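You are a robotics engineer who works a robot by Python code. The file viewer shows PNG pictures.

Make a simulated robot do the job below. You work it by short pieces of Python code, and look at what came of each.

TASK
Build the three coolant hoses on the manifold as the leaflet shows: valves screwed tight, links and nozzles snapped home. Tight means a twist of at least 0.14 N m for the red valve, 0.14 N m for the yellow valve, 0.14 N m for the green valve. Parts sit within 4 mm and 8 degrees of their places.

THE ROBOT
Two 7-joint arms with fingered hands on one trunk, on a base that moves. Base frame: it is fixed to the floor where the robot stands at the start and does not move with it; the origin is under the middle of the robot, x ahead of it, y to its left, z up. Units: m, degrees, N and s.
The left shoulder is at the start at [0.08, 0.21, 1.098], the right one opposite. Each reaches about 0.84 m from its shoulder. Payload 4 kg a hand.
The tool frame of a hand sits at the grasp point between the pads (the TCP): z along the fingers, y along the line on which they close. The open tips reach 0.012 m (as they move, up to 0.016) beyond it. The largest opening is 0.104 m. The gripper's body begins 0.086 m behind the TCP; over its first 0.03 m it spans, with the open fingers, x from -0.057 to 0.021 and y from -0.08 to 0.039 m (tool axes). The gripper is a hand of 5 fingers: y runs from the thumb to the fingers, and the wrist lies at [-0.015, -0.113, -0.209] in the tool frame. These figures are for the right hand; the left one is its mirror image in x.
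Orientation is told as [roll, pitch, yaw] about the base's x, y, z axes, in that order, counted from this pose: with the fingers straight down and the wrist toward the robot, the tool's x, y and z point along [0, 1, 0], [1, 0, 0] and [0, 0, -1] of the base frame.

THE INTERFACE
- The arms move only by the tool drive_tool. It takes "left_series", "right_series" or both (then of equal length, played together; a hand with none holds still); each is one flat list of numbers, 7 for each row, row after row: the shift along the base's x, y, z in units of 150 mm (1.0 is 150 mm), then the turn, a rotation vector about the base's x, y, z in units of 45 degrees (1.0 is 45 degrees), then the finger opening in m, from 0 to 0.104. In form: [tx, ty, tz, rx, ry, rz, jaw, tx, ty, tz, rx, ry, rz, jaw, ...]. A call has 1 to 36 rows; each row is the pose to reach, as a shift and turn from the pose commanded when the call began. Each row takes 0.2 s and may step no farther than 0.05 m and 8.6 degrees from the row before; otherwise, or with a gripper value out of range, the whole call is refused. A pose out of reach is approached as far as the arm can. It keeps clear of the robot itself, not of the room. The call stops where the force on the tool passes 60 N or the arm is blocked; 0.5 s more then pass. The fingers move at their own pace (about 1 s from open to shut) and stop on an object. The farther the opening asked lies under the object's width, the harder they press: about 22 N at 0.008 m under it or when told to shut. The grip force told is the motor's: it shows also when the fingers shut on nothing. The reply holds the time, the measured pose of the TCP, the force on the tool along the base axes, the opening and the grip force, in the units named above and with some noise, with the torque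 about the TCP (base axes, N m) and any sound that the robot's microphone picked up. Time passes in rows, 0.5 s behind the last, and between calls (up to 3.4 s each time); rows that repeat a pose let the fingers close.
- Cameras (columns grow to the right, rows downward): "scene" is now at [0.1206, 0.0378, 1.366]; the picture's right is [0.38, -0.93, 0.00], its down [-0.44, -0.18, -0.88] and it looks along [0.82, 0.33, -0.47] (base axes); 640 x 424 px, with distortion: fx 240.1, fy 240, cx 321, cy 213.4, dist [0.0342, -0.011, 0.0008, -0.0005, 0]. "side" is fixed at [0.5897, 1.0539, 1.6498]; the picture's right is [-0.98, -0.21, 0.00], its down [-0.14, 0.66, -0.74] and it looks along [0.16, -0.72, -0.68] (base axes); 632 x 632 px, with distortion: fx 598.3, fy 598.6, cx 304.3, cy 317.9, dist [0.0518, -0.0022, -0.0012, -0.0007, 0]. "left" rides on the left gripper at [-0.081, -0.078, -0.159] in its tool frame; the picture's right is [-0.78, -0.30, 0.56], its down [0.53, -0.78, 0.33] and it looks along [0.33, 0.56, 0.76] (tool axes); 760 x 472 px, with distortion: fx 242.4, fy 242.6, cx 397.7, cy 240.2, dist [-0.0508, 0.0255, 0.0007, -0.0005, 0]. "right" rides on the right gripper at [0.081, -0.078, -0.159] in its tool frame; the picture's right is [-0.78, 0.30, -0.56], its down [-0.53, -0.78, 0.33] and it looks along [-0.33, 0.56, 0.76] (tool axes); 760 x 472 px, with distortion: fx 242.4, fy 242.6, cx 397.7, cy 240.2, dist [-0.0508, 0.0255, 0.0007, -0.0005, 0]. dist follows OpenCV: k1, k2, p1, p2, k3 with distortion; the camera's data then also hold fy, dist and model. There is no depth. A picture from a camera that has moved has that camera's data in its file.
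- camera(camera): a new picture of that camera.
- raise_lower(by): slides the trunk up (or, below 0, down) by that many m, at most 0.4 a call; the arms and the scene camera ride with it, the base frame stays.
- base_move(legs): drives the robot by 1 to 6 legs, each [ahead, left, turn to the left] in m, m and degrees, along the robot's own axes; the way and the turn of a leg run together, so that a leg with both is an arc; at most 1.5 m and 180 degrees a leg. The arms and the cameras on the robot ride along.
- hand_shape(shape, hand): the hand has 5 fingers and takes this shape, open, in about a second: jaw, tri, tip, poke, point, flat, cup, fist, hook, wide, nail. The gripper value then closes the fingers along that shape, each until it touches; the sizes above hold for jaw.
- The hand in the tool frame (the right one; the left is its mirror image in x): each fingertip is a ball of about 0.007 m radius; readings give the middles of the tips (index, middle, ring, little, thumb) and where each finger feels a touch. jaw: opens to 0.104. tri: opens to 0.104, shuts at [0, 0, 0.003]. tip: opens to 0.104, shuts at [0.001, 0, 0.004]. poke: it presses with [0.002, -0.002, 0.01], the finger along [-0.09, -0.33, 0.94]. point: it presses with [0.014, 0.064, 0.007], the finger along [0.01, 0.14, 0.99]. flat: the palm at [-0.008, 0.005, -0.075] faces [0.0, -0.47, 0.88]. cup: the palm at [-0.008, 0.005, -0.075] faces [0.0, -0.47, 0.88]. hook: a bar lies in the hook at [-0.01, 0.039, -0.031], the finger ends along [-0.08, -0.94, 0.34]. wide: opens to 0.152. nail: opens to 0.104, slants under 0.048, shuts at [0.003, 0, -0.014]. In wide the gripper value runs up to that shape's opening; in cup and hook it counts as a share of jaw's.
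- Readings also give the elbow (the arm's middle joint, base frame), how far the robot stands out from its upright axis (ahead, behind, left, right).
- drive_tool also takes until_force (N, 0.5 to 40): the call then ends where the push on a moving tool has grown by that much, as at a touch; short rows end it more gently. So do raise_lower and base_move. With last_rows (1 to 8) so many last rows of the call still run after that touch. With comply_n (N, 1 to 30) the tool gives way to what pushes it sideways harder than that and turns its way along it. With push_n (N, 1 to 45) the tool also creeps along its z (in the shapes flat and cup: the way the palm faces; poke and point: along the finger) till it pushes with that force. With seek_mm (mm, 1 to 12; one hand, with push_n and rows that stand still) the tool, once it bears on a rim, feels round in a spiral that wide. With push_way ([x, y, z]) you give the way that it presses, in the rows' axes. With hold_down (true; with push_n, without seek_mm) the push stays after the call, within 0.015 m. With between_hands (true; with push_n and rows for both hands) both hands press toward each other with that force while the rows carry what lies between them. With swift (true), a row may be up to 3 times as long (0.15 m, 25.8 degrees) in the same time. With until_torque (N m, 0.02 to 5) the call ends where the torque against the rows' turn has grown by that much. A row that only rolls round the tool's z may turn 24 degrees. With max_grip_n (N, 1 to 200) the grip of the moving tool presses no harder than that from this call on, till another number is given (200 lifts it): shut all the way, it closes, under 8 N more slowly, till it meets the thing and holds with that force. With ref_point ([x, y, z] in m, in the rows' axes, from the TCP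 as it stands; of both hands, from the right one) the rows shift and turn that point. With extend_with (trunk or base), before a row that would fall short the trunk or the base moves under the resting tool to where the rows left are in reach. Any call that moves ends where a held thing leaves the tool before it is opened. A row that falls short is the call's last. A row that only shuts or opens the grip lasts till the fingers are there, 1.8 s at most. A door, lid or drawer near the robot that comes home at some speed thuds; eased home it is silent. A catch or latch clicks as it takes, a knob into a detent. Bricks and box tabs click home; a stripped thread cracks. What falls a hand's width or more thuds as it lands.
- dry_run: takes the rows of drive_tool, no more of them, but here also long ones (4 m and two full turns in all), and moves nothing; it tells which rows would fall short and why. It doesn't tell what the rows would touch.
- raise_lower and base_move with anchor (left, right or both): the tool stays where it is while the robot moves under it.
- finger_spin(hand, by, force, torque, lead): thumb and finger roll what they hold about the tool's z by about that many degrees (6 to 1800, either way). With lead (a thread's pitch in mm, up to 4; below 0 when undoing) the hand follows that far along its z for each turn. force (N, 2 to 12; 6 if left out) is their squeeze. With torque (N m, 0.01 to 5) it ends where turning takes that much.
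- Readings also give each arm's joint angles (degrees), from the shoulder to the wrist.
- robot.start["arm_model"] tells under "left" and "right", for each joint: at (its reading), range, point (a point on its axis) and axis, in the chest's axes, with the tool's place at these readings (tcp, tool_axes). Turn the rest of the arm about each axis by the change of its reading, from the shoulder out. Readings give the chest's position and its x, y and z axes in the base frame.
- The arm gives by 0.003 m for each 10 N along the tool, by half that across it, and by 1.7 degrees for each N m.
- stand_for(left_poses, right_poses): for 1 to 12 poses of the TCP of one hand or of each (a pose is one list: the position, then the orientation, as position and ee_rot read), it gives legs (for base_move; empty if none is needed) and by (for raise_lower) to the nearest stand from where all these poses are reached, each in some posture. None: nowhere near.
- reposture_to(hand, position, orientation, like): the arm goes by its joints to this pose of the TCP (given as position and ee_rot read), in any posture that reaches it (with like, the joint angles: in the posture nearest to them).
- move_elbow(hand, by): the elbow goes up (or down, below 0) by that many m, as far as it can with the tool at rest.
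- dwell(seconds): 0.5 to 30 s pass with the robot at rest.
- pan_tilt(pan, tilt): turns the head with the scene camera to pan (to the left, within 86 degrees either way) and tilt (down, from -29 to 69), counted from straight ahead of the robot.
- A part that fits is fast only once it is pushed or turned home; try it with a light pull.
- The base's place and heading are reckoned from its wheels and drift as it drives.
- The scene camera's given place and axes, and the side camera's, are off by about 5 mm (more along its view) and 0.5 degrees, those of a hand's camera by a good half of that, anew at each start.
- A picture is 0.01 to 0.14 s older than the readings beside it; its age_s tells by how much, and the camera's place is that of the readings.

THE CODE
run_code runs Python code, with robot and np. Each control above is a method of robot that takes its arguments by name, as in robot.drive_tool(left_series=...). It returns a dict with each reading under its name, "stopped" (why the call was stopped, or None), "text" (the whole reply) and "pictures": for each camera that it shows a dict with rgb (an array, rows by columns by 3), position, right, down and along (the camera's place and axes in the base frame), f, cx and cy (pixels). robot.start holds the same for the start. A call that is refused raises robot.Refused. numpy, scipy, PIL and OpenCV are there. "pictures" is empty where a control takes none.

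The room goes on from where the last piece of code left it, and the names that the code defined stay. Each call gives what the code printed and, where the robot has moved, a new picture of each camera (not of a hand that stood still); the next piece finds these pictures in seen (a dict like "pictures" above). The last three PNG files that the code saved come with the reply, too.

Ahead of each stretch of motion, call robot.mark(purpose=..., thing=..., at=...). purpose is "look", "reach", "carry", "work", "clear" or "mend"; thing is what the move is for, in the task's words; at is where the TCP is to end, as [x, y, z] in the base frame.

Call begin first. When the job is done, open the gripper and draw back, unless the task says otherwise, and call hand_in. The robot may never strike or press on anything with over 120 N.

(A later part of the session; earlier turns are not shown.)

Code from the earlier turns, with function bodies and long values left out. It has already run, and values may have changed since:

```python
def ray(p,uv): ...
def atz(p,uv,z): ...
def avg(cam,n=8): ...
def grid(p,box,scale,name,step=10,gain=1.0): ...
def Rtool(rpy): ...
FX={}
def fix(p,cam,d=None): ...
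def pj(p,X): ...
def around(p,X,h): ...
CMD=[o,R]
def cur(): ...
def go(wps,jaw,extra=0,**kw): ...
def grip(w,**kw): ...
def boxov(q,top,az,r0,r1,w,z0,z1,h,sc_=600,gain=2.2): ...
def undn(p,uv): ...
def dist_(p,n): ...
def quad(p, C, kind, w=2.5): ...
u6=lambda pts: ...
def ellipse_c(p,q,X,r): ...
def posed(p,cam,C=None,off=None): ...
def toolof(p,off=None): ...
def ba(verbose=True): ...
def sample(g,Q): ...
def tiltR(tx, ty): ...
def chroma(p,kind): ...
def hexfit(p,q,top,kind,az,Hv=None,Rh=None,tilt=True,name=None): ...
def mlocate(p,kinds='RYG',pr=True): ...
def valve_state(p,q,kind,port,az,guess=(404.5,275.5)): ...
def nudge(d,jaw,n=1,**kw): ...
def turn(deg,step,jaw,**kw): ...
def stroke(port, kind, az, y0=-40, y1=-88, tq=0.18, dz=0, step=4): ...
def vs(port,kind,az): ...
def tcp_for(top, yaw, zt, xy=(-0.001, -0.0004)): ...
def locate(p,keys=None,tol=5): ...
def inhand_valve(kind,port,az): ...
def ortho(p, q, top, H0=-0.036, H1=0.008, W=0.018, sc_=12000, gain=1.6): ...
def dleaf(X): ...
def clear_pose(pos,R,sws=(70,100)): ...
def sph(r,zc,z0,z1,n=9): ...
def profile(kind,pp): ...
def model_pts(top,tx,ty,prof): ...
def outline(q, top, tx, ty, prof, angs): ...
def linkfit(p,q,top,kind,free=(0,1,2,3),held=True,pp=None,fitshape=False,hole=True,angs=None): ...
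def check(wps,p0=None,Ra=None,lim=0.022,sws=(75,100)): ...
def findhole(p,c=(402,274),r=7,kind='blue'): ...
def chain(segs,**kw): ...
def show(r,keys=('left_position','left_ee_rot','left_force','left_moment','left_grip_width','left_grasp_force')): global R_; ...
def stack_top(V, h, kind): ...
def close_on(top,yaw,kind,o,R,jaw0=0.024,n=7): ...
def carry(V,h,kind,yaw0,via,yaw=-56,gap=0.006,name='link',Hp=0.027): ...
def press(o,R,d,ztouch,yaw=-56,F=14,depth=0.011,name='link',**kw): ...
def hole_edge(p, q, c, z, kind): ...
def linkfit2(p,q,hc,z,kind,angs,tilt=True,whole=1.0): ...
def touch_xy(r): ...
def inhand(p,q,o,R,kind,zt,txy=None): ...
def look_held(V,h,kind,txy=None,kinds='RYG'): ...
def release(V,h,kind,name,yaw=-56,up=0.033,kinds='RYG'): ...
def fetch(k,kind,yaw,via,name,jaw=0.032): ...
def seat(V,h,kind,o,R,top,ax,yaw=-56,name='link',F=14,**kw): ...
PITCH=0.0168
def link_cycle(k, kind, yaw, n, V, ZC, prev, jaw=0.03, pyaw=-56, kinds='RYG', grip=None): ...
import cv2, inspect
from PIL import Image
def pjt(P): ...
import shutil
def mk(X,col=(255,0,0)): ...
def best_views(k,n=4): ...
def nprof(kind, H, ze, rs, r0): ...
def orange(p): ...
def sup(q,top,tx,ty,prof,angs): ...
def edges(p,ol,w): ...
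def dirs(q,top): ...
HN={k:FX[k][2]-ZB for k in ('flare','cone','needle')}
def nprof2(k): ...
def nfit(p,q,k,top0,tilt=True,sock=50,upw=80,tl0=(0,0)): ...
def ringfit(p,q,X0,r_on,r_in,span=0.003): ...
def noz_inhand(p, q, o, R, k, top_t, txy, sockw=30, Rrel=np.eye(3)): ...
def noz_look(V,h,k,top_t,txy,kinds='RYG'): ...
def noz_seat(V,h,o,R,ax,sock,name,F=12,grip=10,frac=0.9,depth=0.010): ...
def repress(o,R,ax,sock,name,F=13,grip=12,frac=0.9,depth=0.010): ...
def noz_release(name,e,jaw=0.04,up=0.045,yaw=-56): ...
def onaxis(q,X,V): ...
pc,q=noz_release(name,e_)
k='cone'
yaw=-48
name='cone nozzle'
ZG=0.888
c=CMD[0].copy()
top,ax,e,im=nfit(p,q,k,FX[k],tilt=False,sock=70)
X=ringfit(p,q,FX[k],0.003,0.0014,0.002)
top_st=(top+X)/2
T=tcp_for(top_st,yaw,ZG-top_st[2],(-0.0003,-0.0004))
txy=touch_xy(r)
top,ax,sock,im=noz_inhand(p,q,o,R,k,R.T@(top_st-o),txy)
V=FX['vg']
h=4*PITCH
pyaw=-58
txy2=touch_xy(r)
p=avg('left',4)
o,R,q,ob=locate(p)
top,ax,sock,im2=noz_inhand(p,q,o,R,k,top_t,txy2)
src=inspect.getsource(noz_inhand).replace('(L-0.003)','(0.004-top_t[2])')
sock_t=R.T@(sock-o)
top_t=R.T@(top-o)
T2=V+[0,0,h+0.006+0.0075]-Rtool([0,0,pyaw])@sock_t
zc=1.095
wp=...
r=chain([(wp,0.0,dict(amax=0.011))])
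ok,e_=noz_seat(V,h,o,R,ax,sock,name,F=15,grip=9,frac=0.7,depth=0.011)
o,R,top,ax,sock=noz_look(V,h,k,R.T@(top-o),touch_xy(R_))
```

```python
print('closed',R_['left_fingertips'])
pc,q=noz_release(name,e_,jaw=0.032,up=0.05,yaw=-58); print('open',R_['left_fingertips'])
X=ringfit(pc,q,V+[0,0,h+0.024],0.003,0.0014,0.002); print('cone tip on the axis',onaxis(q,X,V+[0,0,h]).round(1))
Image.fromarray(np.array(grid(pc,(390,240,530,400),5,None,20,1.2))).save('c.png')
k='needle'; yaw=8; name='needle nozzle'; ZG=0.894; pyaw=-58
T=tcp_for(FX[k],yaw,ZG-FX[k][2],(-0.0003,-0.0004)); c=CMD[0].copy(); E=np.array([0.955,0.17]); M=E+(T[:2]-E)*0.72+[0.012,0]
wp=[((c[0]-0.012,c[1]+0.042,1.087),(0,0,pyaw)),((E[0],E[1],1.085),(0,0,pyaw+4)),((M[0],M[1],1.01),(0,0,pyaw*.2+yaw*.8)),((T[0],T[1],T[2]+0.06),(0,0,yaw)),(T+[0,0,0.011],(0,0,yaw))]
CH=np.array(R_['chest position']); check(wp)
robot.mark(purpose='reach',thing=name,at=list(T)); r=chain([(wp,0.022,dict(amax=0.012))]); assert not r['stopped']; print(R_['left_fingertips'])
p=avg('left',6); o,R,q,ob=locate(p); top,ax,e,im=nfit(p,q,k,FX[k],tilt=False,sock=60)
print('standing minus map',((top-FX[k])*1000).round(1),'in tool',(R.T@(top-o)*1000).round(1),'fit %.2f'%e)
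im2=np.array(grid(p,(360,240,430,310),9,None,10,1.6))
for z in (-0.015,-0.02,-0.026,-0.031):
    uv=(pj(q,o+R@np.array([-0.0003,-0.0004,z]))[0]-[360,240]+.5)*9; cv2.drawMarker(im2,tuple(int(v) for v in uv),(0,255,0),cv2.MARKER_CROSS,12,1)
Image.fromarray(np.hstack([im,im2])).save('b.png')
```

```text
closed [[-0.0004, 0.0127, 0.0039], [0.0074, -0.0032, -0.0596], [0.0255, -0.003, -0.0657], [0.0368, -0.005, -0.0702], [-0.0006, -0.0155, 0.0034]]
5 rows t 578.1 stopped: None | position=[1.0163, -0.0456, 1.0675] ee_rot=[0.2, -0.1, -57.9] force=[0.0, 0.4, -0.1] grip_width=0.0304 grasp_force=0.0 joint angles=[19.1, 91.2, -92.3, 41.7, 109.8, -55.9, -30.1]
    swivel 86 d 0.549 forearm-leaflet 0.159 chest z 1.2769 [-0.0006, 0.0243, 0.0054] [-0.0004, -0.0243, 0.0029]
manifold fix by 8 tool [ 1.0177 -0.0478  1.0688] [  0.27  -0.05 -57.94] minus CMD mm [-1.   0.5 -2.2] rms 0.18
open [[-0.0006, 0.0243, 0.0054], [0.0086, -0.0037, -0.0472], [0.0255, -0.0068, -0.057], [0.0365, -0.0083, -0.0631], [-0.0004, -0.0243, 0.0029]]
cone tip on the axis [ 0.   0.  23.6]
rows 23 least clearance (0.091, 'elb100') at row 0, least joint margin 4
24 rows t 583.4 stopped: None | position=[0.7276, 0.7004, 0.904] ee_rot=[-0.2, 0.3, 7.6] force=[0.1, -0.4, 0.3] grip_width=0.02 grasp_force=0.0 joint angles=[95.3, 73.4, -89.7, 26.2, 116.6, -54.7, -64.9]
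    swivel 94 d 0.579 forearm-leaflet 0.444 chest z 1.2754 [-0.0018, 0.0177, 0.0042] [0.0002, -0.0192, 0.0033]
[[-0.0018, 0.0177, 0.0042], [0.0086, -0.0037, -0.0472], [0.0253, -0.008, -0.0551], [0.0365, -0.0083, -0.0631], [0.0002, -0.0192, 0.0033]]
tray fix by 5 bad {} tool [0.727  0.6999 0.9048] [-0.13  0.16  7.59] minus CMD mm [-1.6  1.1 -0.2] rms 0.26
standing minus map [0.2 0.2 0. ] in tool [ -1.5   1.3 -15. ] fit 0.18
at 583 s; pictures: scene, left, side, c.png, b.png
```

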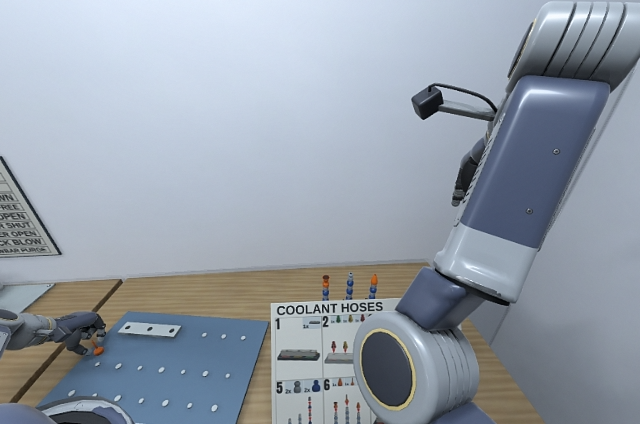

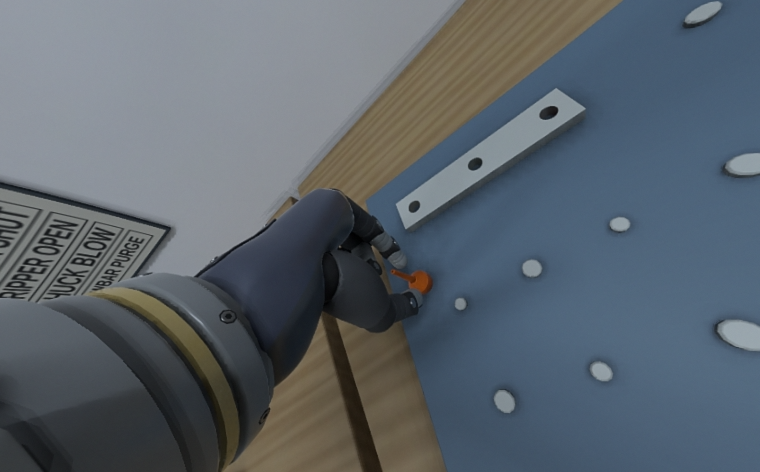

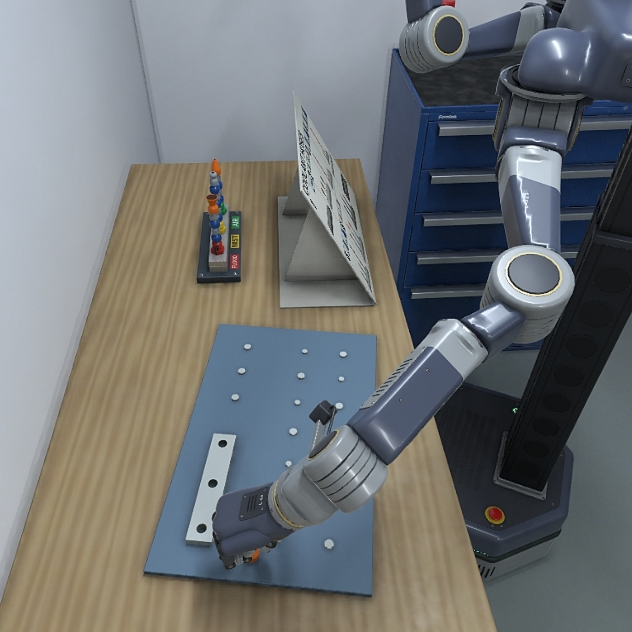

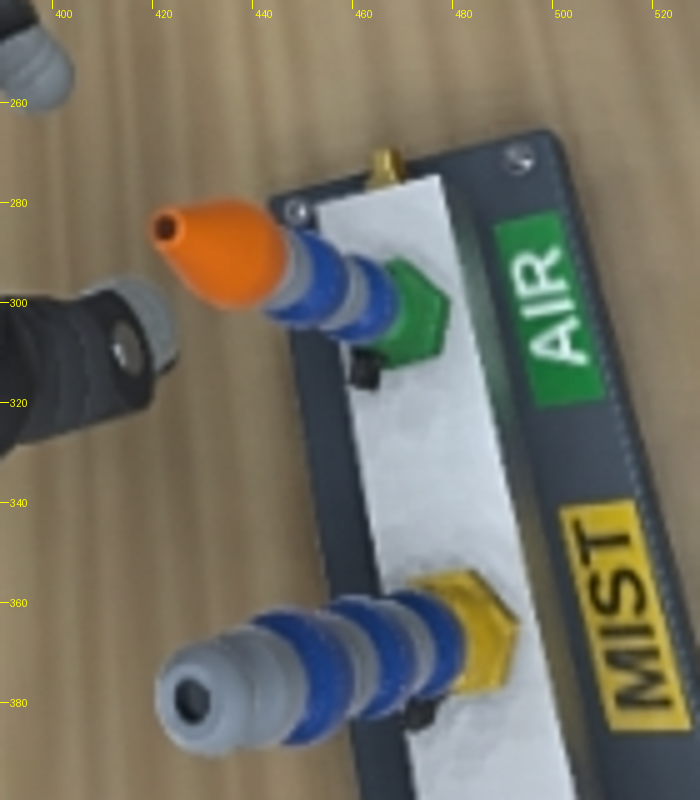

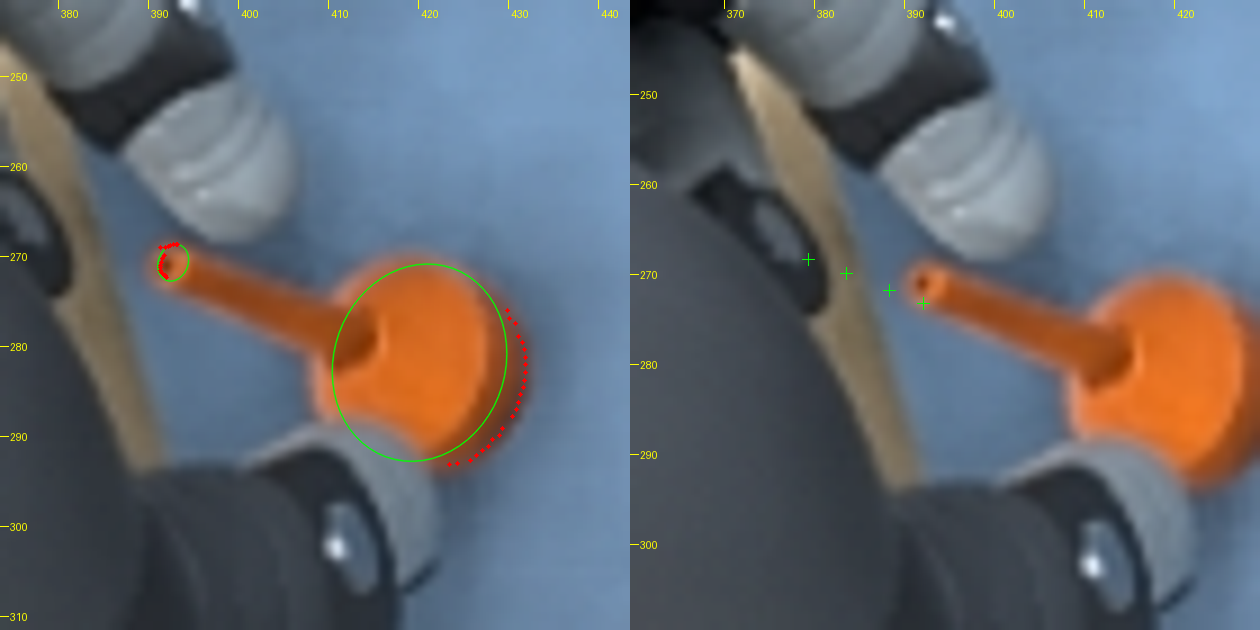

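```python
ZG=0.8945; top_st=top.copy(); CMD[0]=o.copy(); CMD[1]=R.copy(); T=tcp_for(top_st,yaw,ZG-top_st[2],(-0.0005,-0.0005))
r=chain([([(T+[0,0,0.005],(0,0,yaw)),(T,(0,0,yaw))],0.022,dict(amax=0.006,vmax=0.008)),(None,0.0,{})],max_grip_n=7); txy=touch_xy(r)
def spiketop(p,q,X0,span=0.005):
    # tip of the spike: the brightest orange disc with no orange beyond it
    g=orange(p); u0=pj(q,X0)[0]; a0=np.radians(dirs(q,X0)); best=None
    for du in np.arange(-6,6.01,.2):
        for dv in np.arange(-6,6.01,.2):
            u=u0+[du,dv]; an=a0+np.pi+np.radians(np.arange(-90,91,15)); N=np.c_[np.cos(an),np.sin(an)]
            v=sample(g,np.stack([u+N*1.2,u+N*3.2])); s=np.sqrt(np.maximum(v[0]-v[1],0)+.01).sum()
            if best is None or s>best[0]: best=(s,u)
    return atz(q,best[1],X0[2])
print('check of the tip finder on the standing needle',((spiketop(p,q,top_st)-top_st)*1000).round(1))
exec(src.replace('else: top=X0','else: top=spiketop(p,q,X0)'))
p=avg('left',5); o,R,q,ob=locate(p); top,ax,sock,im=noz_inhand(p,q,o,R,k,R.T@(top_st-o),txy); top_t=R.T@(top-o); sock_t=R.T@(sock-o)
Image.fromarray(im).save('b.png')
assert ax[2]>np.cos(np.radians(6)) and abs(txy[0])<0.002
CMD[0]=o.copy(); CMD[1]=R.copy(); V=FX['vy']; h=6*PITCH; pyaw=-56
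robot.mark(purpose='carry',thing=name,at=list(V+[0,0,h+0.015]))
r=chain([([(o+[0,0,0.015],(0,0,yaw))],0.0,dict(amax=0.006))]); txy2=touch_xy(r)
p=avg('left',5); o,R,q,ob=locate(p); top,ax,sock,im2=noz_inhand(p,q,o,R,k,top_t,txy2)
Image.fromarray(np.hstack([im,im2])).save('b.png')
```

```text
4 rows t 586.4 stopped: None | position=[0.7295, 0.6997, 0.8945] ee_rot=[-0.2, -0.2, 8.2] force=[-0.6, 0.8, 1.6] grip_width=0.0052 grasp_force=4.8 joint angles=[94.5, 72.2, -88.9, 24.8, 116.5, -53.8, -65.9]
    ['left_touch: [[-0.0015, 0.0013, 0.0064], -, -, -, [-0.0007, -0.004, 0.005]]']
    swivel 94 d 0.580 forearm-leaflet 0.441 chest z 1.2754 [-0.0015, 0.0068, 0.0026] [-0.0002, -0.0098, 0.003]
check of the tip finder on the standing needle [-0.4 -0.1  0. ]
tray fix by 5 bad {} tool [0.7294 0.6998 0.895 ] [-0.17 -0.25  8.12] minus CMD mm [0.4 0.5 0.5] rms 0.24
top in tool [ -3.1  -1.4 -24.8] socket in tool [-1.8 -1.7 18.4] tilt [ 0.3 -1.6] touch [-1.1 -1.4]
3 rows t 587.4 stopped: None | position=[0.7292, 0.6972, 0.9089] ee_rot=[-0.1, -0.1, 8.1] force=[0.0, -0.7, 0.1] grip_width=0.0045 grasp_force=6.9 joint angles=[96.2, 73.5, -89.3, 28.2, 115.3, -54.1, -63.1]
    ['left_touch: [[-0.0022, 0.002, 0.005], -, -, -, [-0.0011, -0.004, 0.004]]']
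    swivel 95 d 0.574 forearm-leaflet 0.448 chest z 1.2754 [-0.0011, 0.0061, 0.0035] [0.0, -0.0083, 0.0022]
tray fix by 5 bad {} tool [0.729  0.6985 0.9095] [-0.13 -0.23  8.08] minus CMD mm [-0.4 -1.3 -0.4] rms 0.13
top in tool [ -3.8  -0.1 -24.8] socket in tool [-2.9 -2.1 18.4] tilt [ 2.6 -0.7] touch [-1.6 -1. ]
at 587 s; pictures: scene, left, side, b.png
```

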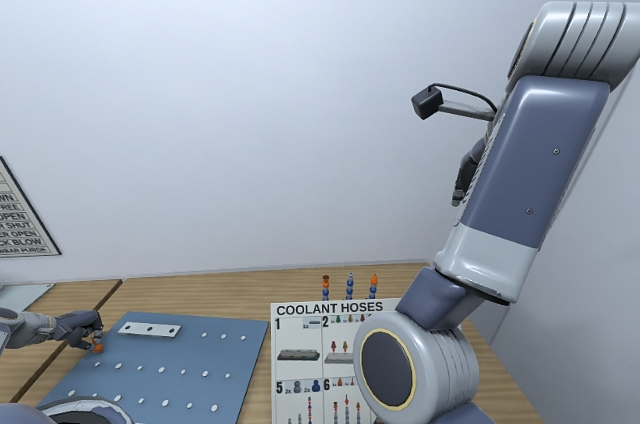

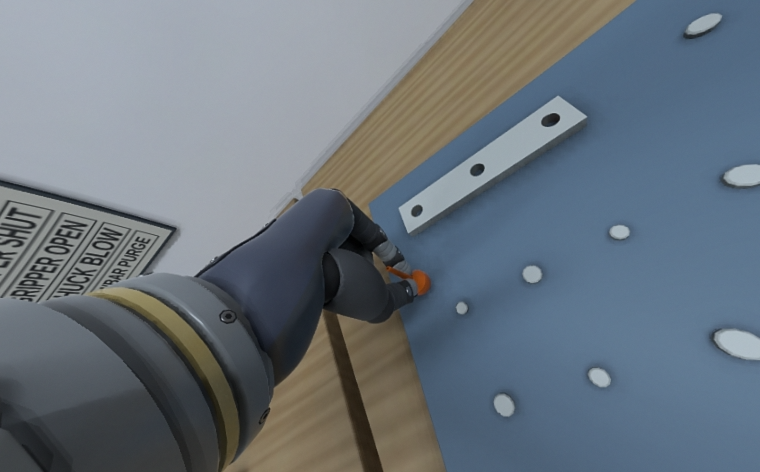

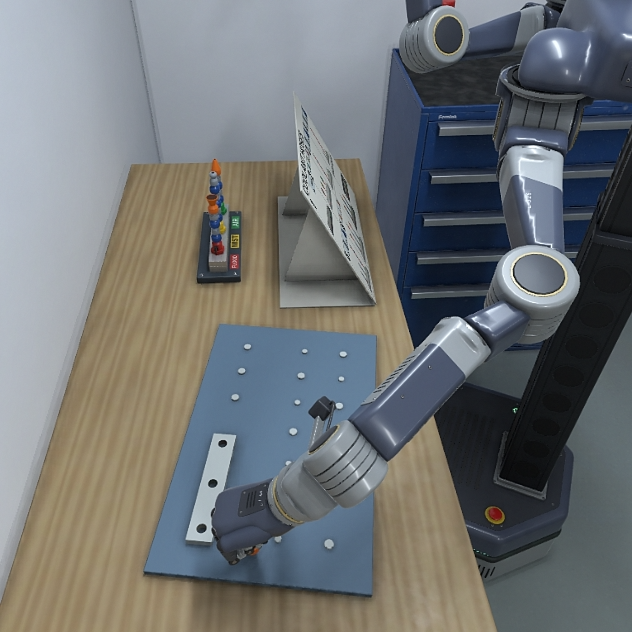

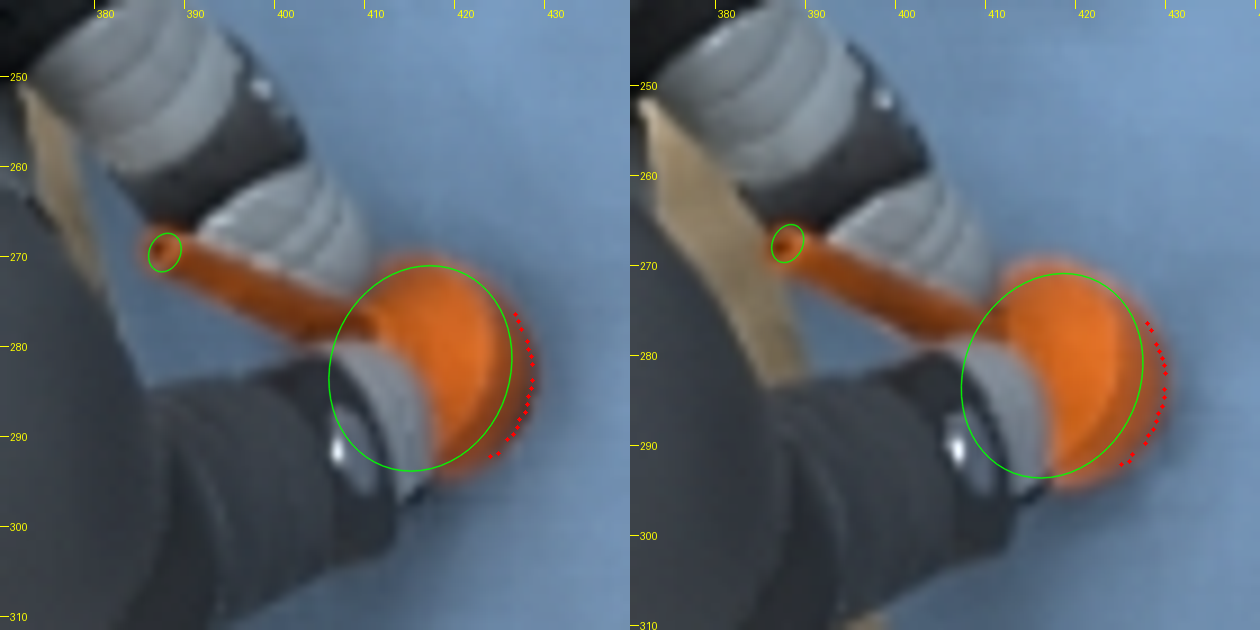

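```python
pa=p
p=avg('left',8); o,R,q,ob=locate(p); top,ax,sock,im3=noz_inhand(p,q,o,R,k,top_t+[0,0,0.001],txy2)
print(robot.camera(camera='left').keys())
d=np.abs(p['f32']-pa['f32'])[250:305,375:440].mean(); print('mean diff',d)
SC=avg('scene',12); qs=fix(SC,'scene'); box=around(qs,o,21); ims=np.array(grid(SC,box,15,None,10,1.4))
for X in (top,sock,o):
    uv=(pj(qs,X)[0]-box[:2]+.5)*15; cv2.drawMarker(ims,tuple(int(v) for v in uv),(0,255,0),cv2.MARKER_CROSS,12,1)
Image.fromarray(np.hstack([im3,ims])).save('b.png')
```

```text
tray fix by 5 bad {} tool [0.729  0.6985 0.9095] [-0.13 -0.23  8.08] minus CMD mm [-0.4 -1.3 -0.4] rms 0.13
top in tool [ -3.3   0.6 -23.8] socket in tool [-2.6 -1.7 19.4] tilt [ 3.  -0.4] touch [-1.6 -1. ]
dict_keys(['stopped', 'text', 'taken', 'pictures'])
mean diff 2.418664335664336
at 587 s; pictures: b.png
```

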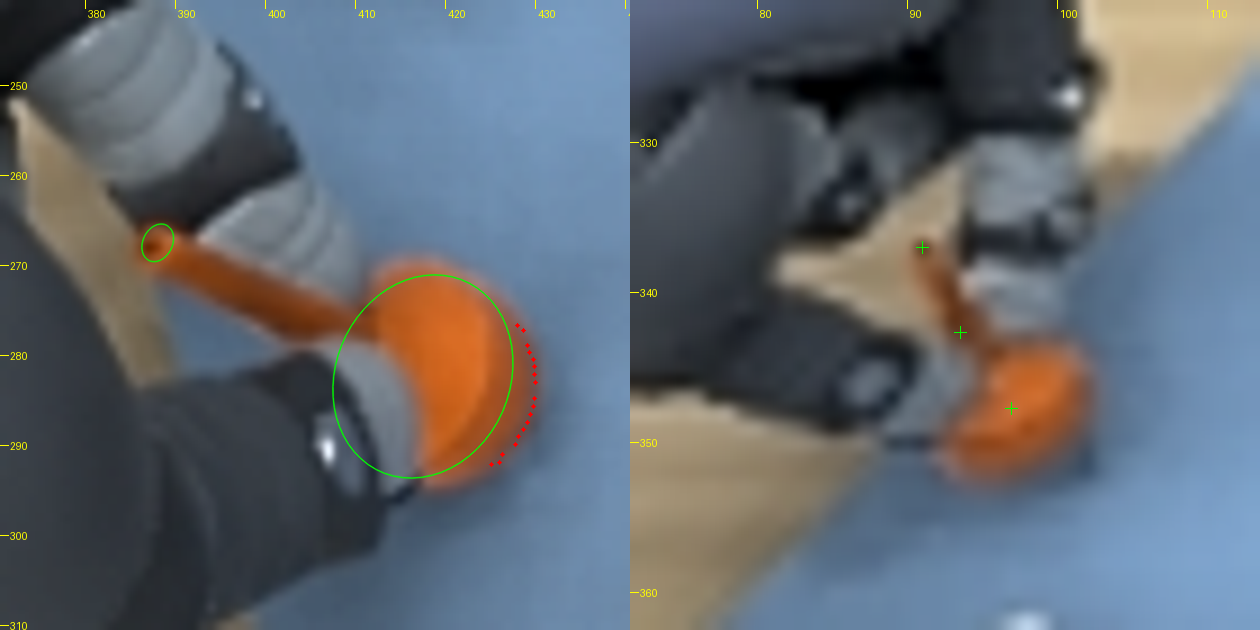

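```python
r=robot.dwell(seconds=2.0); show(r,('left_position','left_force','left_grip_width','left_grasp_force')); print(r['left_fingertips'][0],r['left_fingertips'][4])
p=avg('left',8); o,R,q,ob=locate(p); top,ax,sock,im4=noz_inhand(p,q,o,R,k,top_t+[0,0,0.001],touch_xy(r))
Image.fromarray(np.hstack([im3,im4])).save('b.png')
```

```text
t 589.4 stopped: None | position=[0.7292, 0.6972, 0.9087] force=[-0.2, 0.9, -0.2] grip_width=0.005 grasp_force=7.3
    ['left_touch: [[-0.0016, 0.002, 0.0044], -, -, -, [-0.0013, -0.0036, 0.004]]']
[-0.0011, 0.0061, 0.0035] [0.0, -0.0083, 0.0022]
tray fix by 5 bad {} tool [0.729  0.6986 0.9092] [-0.18 -0.26  8.1 ] minus CMD mm [-0.4 -1.2 -0.7] rms 0.14
top in tool [ -3.2   0.5 -23.8] socket in tool [-2.5 -1.7 19.4] tilt [ 2.7 -0.4] touch [-1.4 -0.8]
at 589 s; pictures: scene, side, b.png
```

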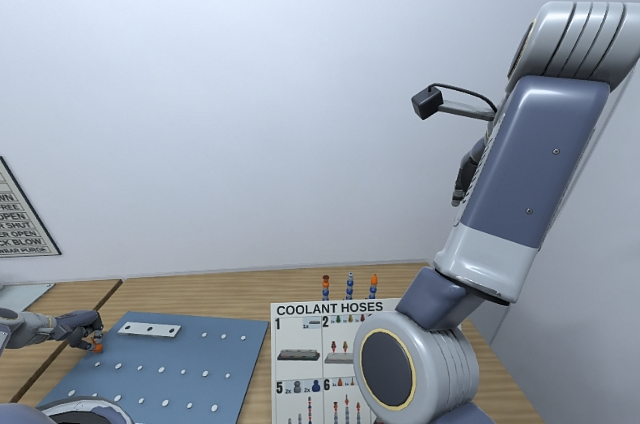

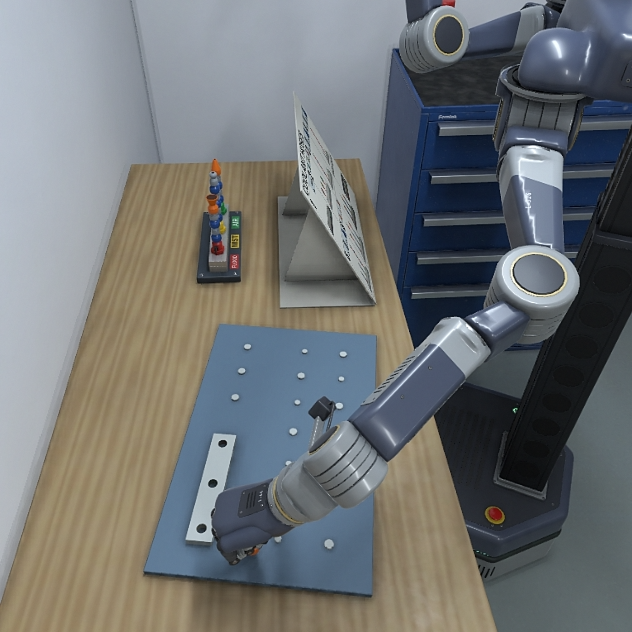

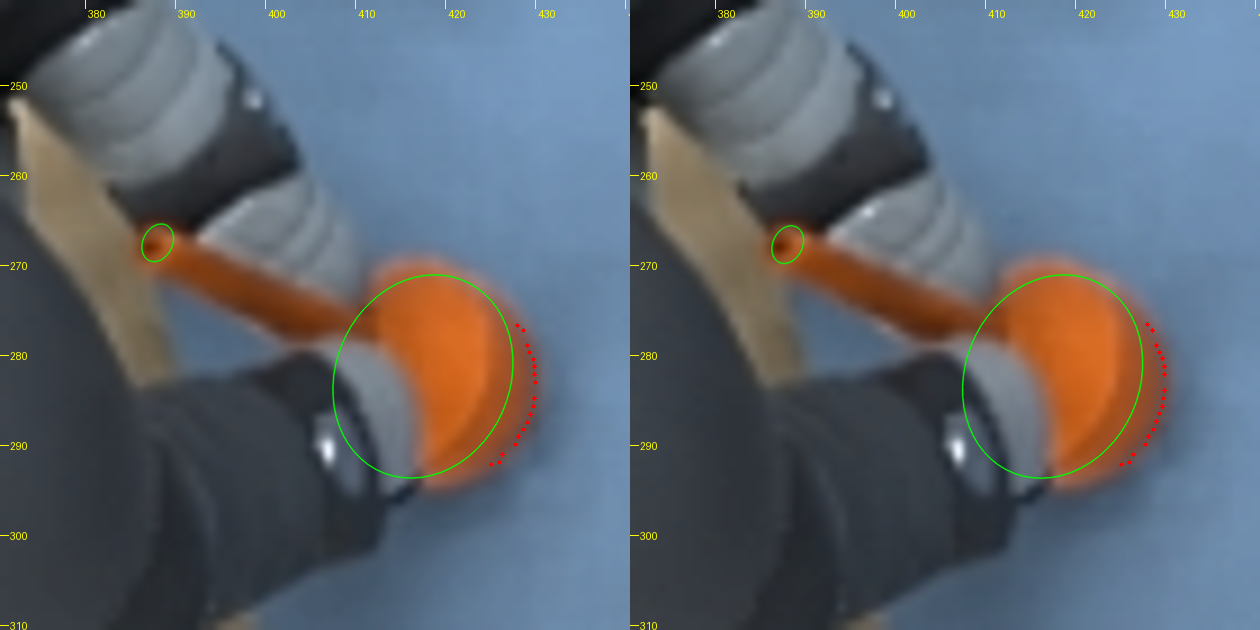

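```python
CMD[0]=o.copy(); CMD[1]=R.copy(); sock_t=R.T@(sock-o); top_t=R.T@(top-o); txy2=np.array([-0.0016,-0.001])
T2=V+[0,0,h+0.007+0.0075]-Rtool([0,0,pyaw])@sock_t; zc=1.105
wp=[(o+[0.002,-0.004,0.03],(0,0,yaw-2)),((M[0],M[1],1.02),(0,0,pyaw*.25+yaw*.75)),((E[0],E[1],zc),(0,0,pyaw+4)),((V[0]-0.010,V[1]+0.035,zc),(0,0,pyaw)),((T2[0],T2[1],T2[2]+0.014),(0,0,pyaw)),(T2,(0,0,pyaw))]
check(wp); robot.mark(purpose='carry',thing=name,at=list(T2-[0,0,0.016])); r=chain([(wp,0.0,dict(amax=0.010,vmax=0.042))]); assert not r['stopped']
o,R,top,ax,sock=noz_look(V,h,k,top_t,(txy2+touch_xy(r))/2)
SC=avg('scene',12); qs=fix(SC,'scene'); box=around(qs,V+[0,0,h+0.02],21); im=np.array(grid(SC,box,15,None,10,1.3))
uv=(pj(qs,np.array([V+[0,0,h-0.04],V+[0,0,h+0.07]]))-box[:2]+.5)*15; cv2.line(im,tuple(uv[0].astype(int).tolist()),tuple(uv[1].astype(int).tolist()),(0,255,0),1)
Image.fromarray(im).save('b.png')
```

```text
rows 21 least clearance (0.104, 'cam') at row 20, least joint margin 5
24 rows t 594.8 stopped: None | position=[0.9988, 0.0262, 1.0791] ee_rot=[0.2, 0.3, -56.0] force=[-0.8, 1.0, 0.2] grip_width=0.0051 grasp_force=6.9 joint angles=[32.3, 93.5, -93.0, 54.4, 110.8, -56.1, -28.5]
    ['left_touch: [[-0.0016, 0.0022, 0.0041], -, -, -, [-0.0021, -0.0043, 0.0038]]']
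    swivel 85 d 0.520 forearm-leaflet 0.176 chest z 1.2759 [-0.0011, 0.0061, 0.0035] [0.0, -0.0083, 0.0022]
manifold fix by 8 tool [0.9995 0.0249 1.0804] [  0.31   0.31 -55.98] minus CMD mm [ 1.2 -0.5  0.6] rms 0.17
top in tool [ -3.2   0.3 -23.8] socket in tool [-2.7 -1.7 19.4] tilt [ 0.9 -3. ] touch [-1.7 -1. ]
socket minus hose top mm [ 1.1 -0.4 15.1] top [ 1.8 -2.7 58.3]
at 595 s; pictures: scene, left, side, a.png, b.png
```

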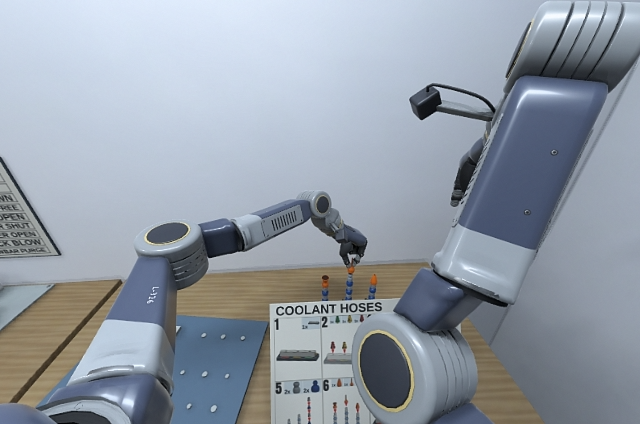

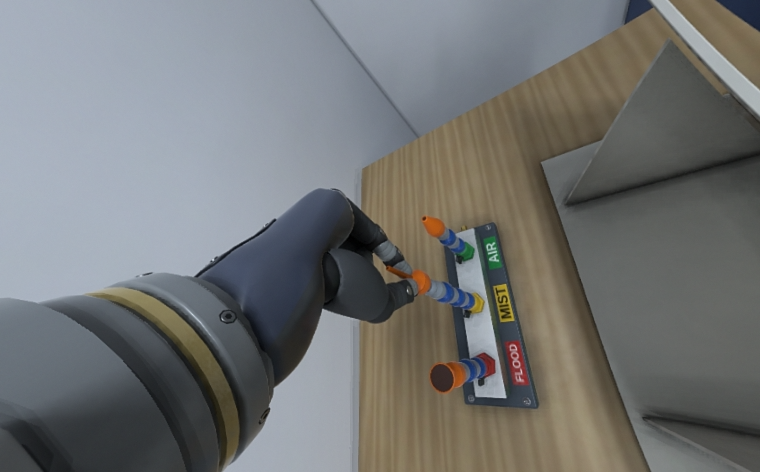

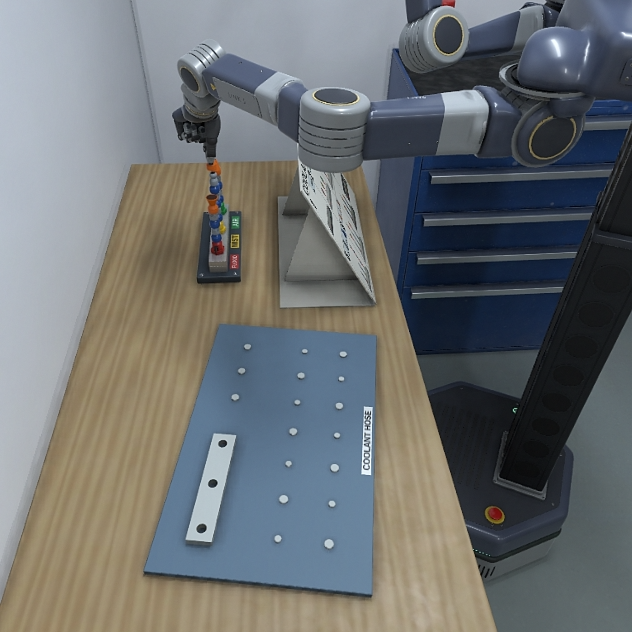

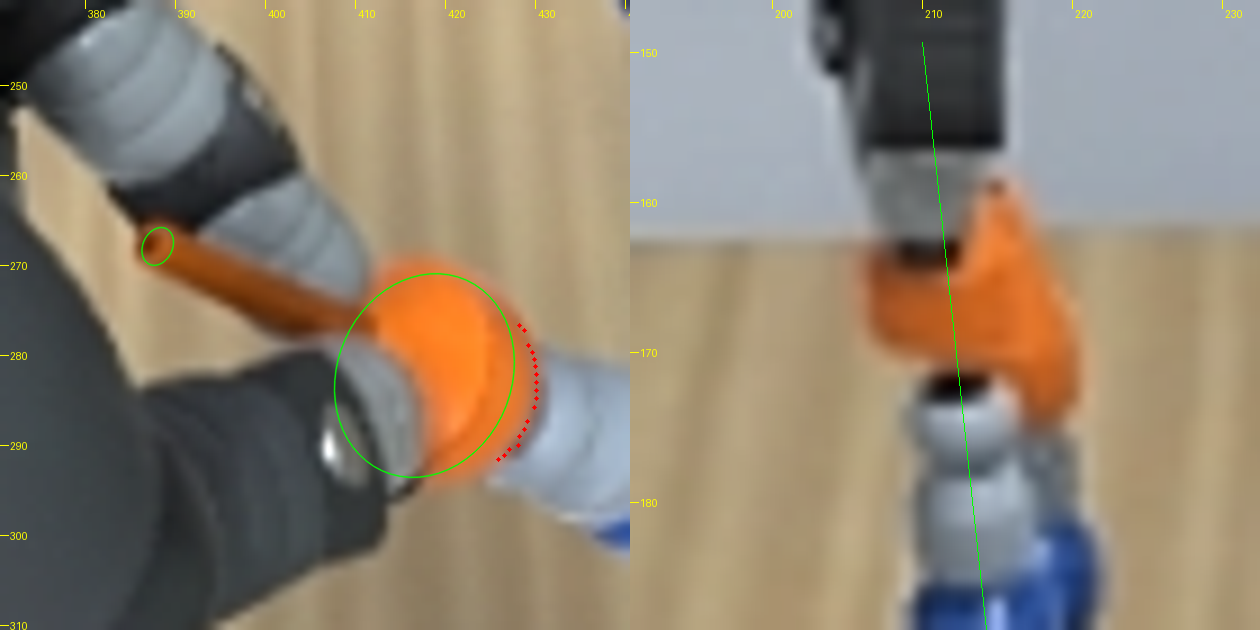

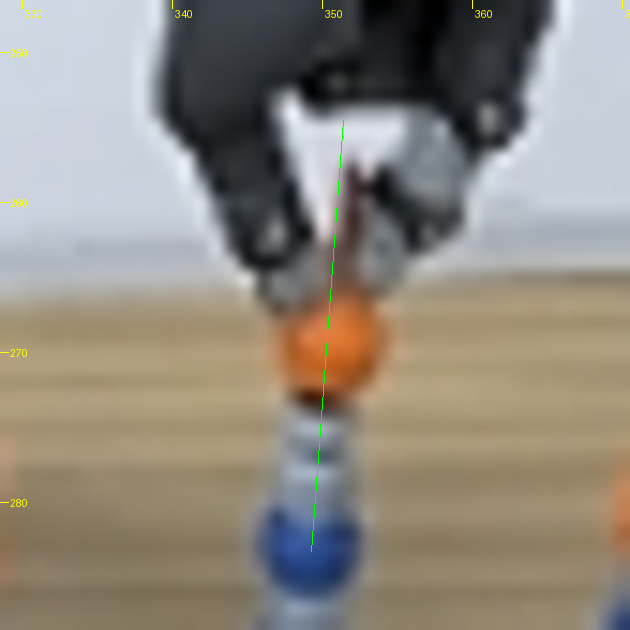

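```python
ok,e_=noz_seat(V,h,o,R,ax,sock,name,F=14,grip=7,frac=0.7,depth=0.011)
o,R,top,ax,sock=noz_look(V,h,k,R.T@(top-o),touch_xy(R_))
SC=avg('scene',12); qs=fix(SC,'scene'); box=around(qs,V+[0,0,h+0.02],21); im=np.array(grid(SC,box,15,None,10,1.3))
uv=(pj(qs,np.array([V+[0,0,h-0.04],V+[0,0,h+0.07]]))-box[:2]+.5)*15; cv2.line(im,tuple(uv[0].astype(int).tolist()),tuple(uv[1].astype(int).tolist()),(0,255,0),1)
Image.fromarray(im).save('b.png')
```

```text
13 rows t 598.2 stopped: stopped in row 13 (left hand): the force on the tool changed by as much as was asked; the commanded pose now lies on the row's line, as far along as the tool got | position=[0.9985, 0.0238, 1.0617] ee_rot=[-0.4, -2.0, -55.9] force=[-0.6, 0.7, 3.5] grip_width=0.005 grasp_force=5.3 joint angles=[34.0, 89.2, -92.1, 55.8, 109.2, -52.6, -30.1]
    ['left_touch: [[-0.0012, 0.0024, 0.0044], -, -, -, [-0.002, -0.0049, 0.0048]]', 'heard: snap']
    swivel 88 d 0.516 forearm-leaflet 0.160 chest z 1.2835 [-0.0014, 0.0061, 0.0043] [0.0, -0.0083, 0.0022]
    CMD reset to the reading
SNAP expected seat z 1.0628 pose [ -0.3  -1.8 -56. ]
manifold fix by 8 tool [0.9991 0.0246 1.0618] [ -0.27  -2.07 -55.97] minus CMD mm [ 0.9 -1.5  0.1] rms 0.21
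top in tool [ -3.1   0.6 -23.8] socket in tool [-2.7 -1.7 19.4] tilt [ 0.4 -0.9] touch [-1.6 -1.2]
socket minus hose top mm [ 1.  -1.6 -3.5] top [ 1.3 -2.2 39.8]
at 598 s; pictures: scene, left, side, a.png, b.png
```

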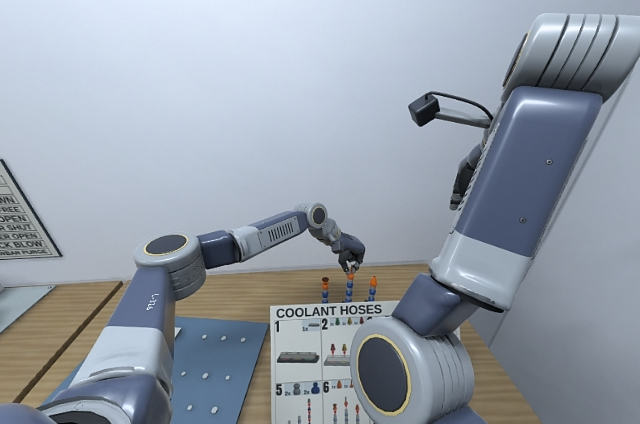

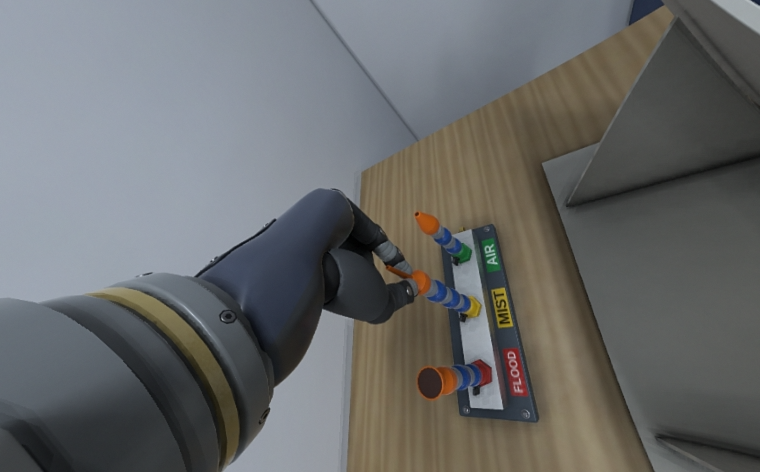

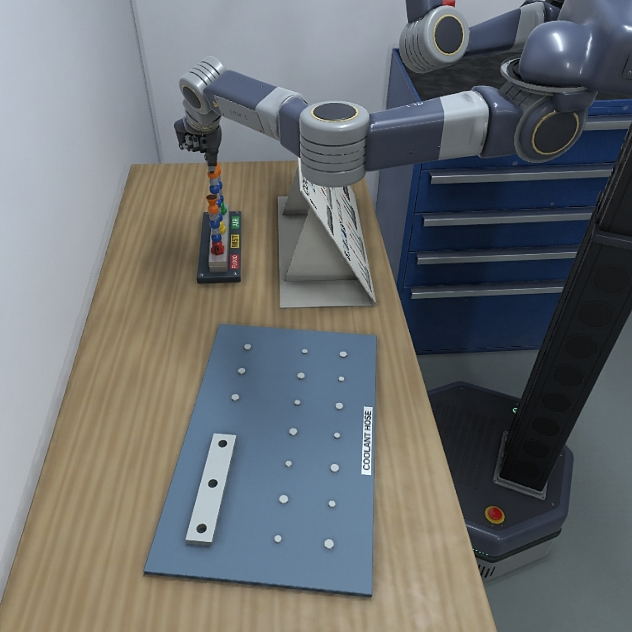

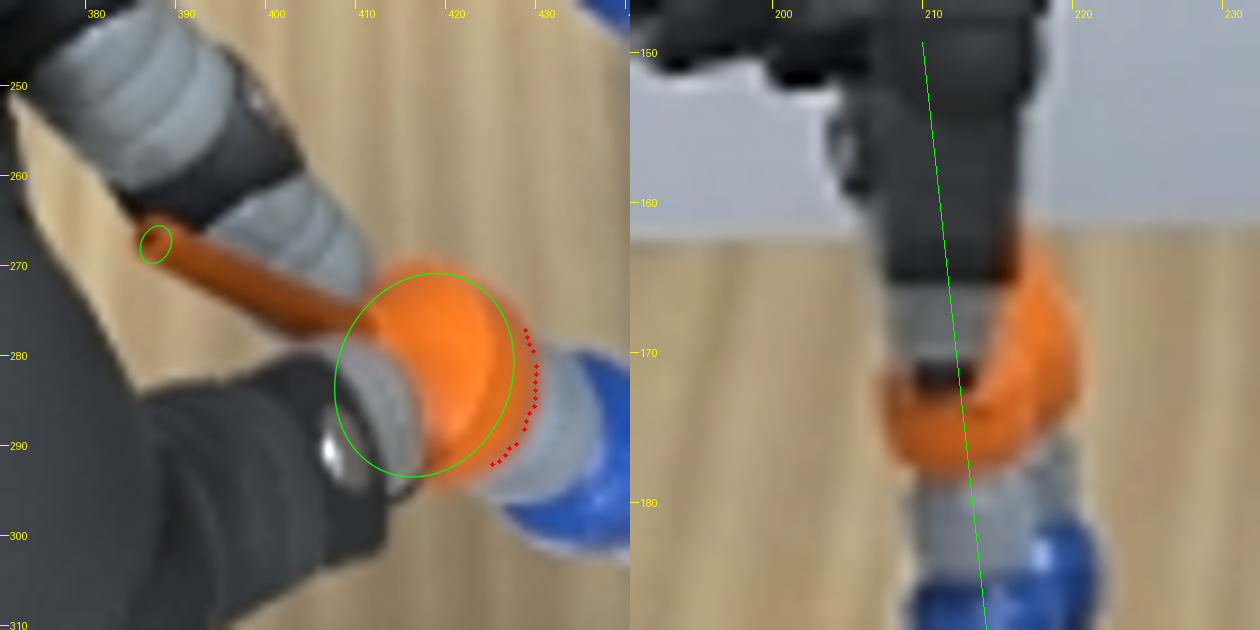

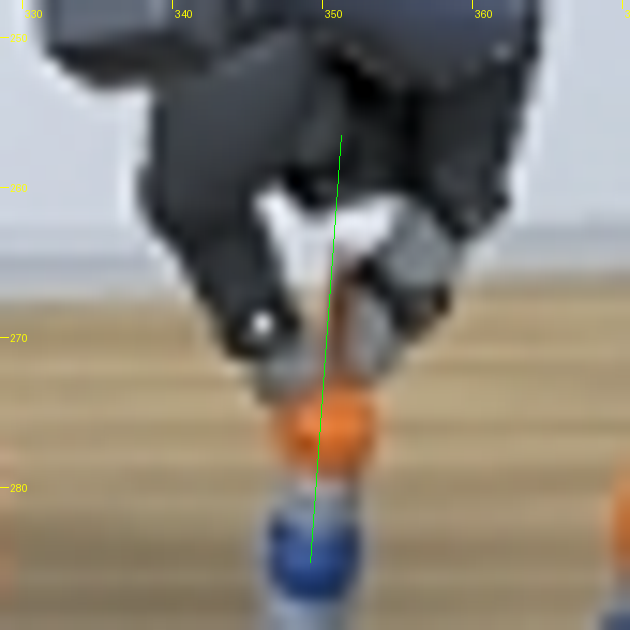

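```python
p0=CMD[0].copy(); z=R_['left_position'][2]; END=(0.945,0.17,1.17)
wp=[((p0[0],p0[1],z+0.055),(0,0,-56)),((p0[0]-0.012,p0[1]+0.04,z+0.095),(0,0,-56)),(END,(0,0,-56))]
CH=np.array(R_['chest position']); check(wp)
robot.mark(purpose='clear',thing=name,at=list(END))
r=chain([([((p0[0],p0[1],z+0.0005),e_)],0.032,dict(amax=0.02)),(wp,0.032,dict(vmax=0.035,amax=0.010))]); assert not r['stopped']
pc=avg('left',12); o,R,q,ob=mlocate(pc)
tops={'flare':FX['vr']+[0,0,4*PITCH+0.0235],'needle':FX['vy']+[0,0,6*PITCH+HN['needle']-0.010],'cone':FX['vg']+[0,0,4*PITCH+0.024]}
def overlay(pic,qq,box,sc,gain=1.2):
    im=np.array(grid(pic,box,sc,None,20,gain))
    for X in tops.values():
        uv=(pj(qq,X)[0]-box[:2]+.5)*sc-.5; cv2.drawMarker(im,tuple(int(round(v)) for v in uv),(0,255,0),cv2.MARKER_CROSS,10,1)
    return im
U=pj(q,np.array(list(tops.values())+[FX[kk] for kk in ('R0','R2','G0','G2')])); box=(int(U[:,0].min())-20,int(U[:,1].min())-20,int(U[:,0].max())+20,int(U[:,1].max())+20)
Image.fromarray(overlay(pc,q,box,7)).save('a.png')
SC=avg('scene',12); Image.fromarray(overlay(SC,fix(SC,'scene'),(305,255,395,310),12)).save('b.png')
Sh=avg('side',12); Image.fromarray(overlay(Sh,fix(Sh,'side'),(185,140,255,290),6)).save('c.png')
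```

```text
rows 9 least clearance (0.092, 'cam') at row 0, least joint margin 16
11 rows t 601.6 stopped: None | position=[0.9433, 0.1709, 1.1689] ee_rot=[0.0, -0.3, -56.0] force=[-0.5, -0.5, -0.7] grip_width=0.0347 grasp_force=0.0 joint angles=[56.8, 99.2, -83.0, 67.2, 116.9, -68.8, -35.9]
    swivel 90 d 0.481 forearm-leaflet 0.272 chest z 1.284 [0.0, 0.0235, 0.004] [0.0, -0.0242, 0.003]
manifold fix by 8 tool [0.9443 0.1698 1.1681] [  0.    -0.29 -55.96] minus CMD mm [-0.7 -0.2 -1.9] rms 0.27
at 602 s; pictures: scene, left, side, a.png, b.png, c.png
```

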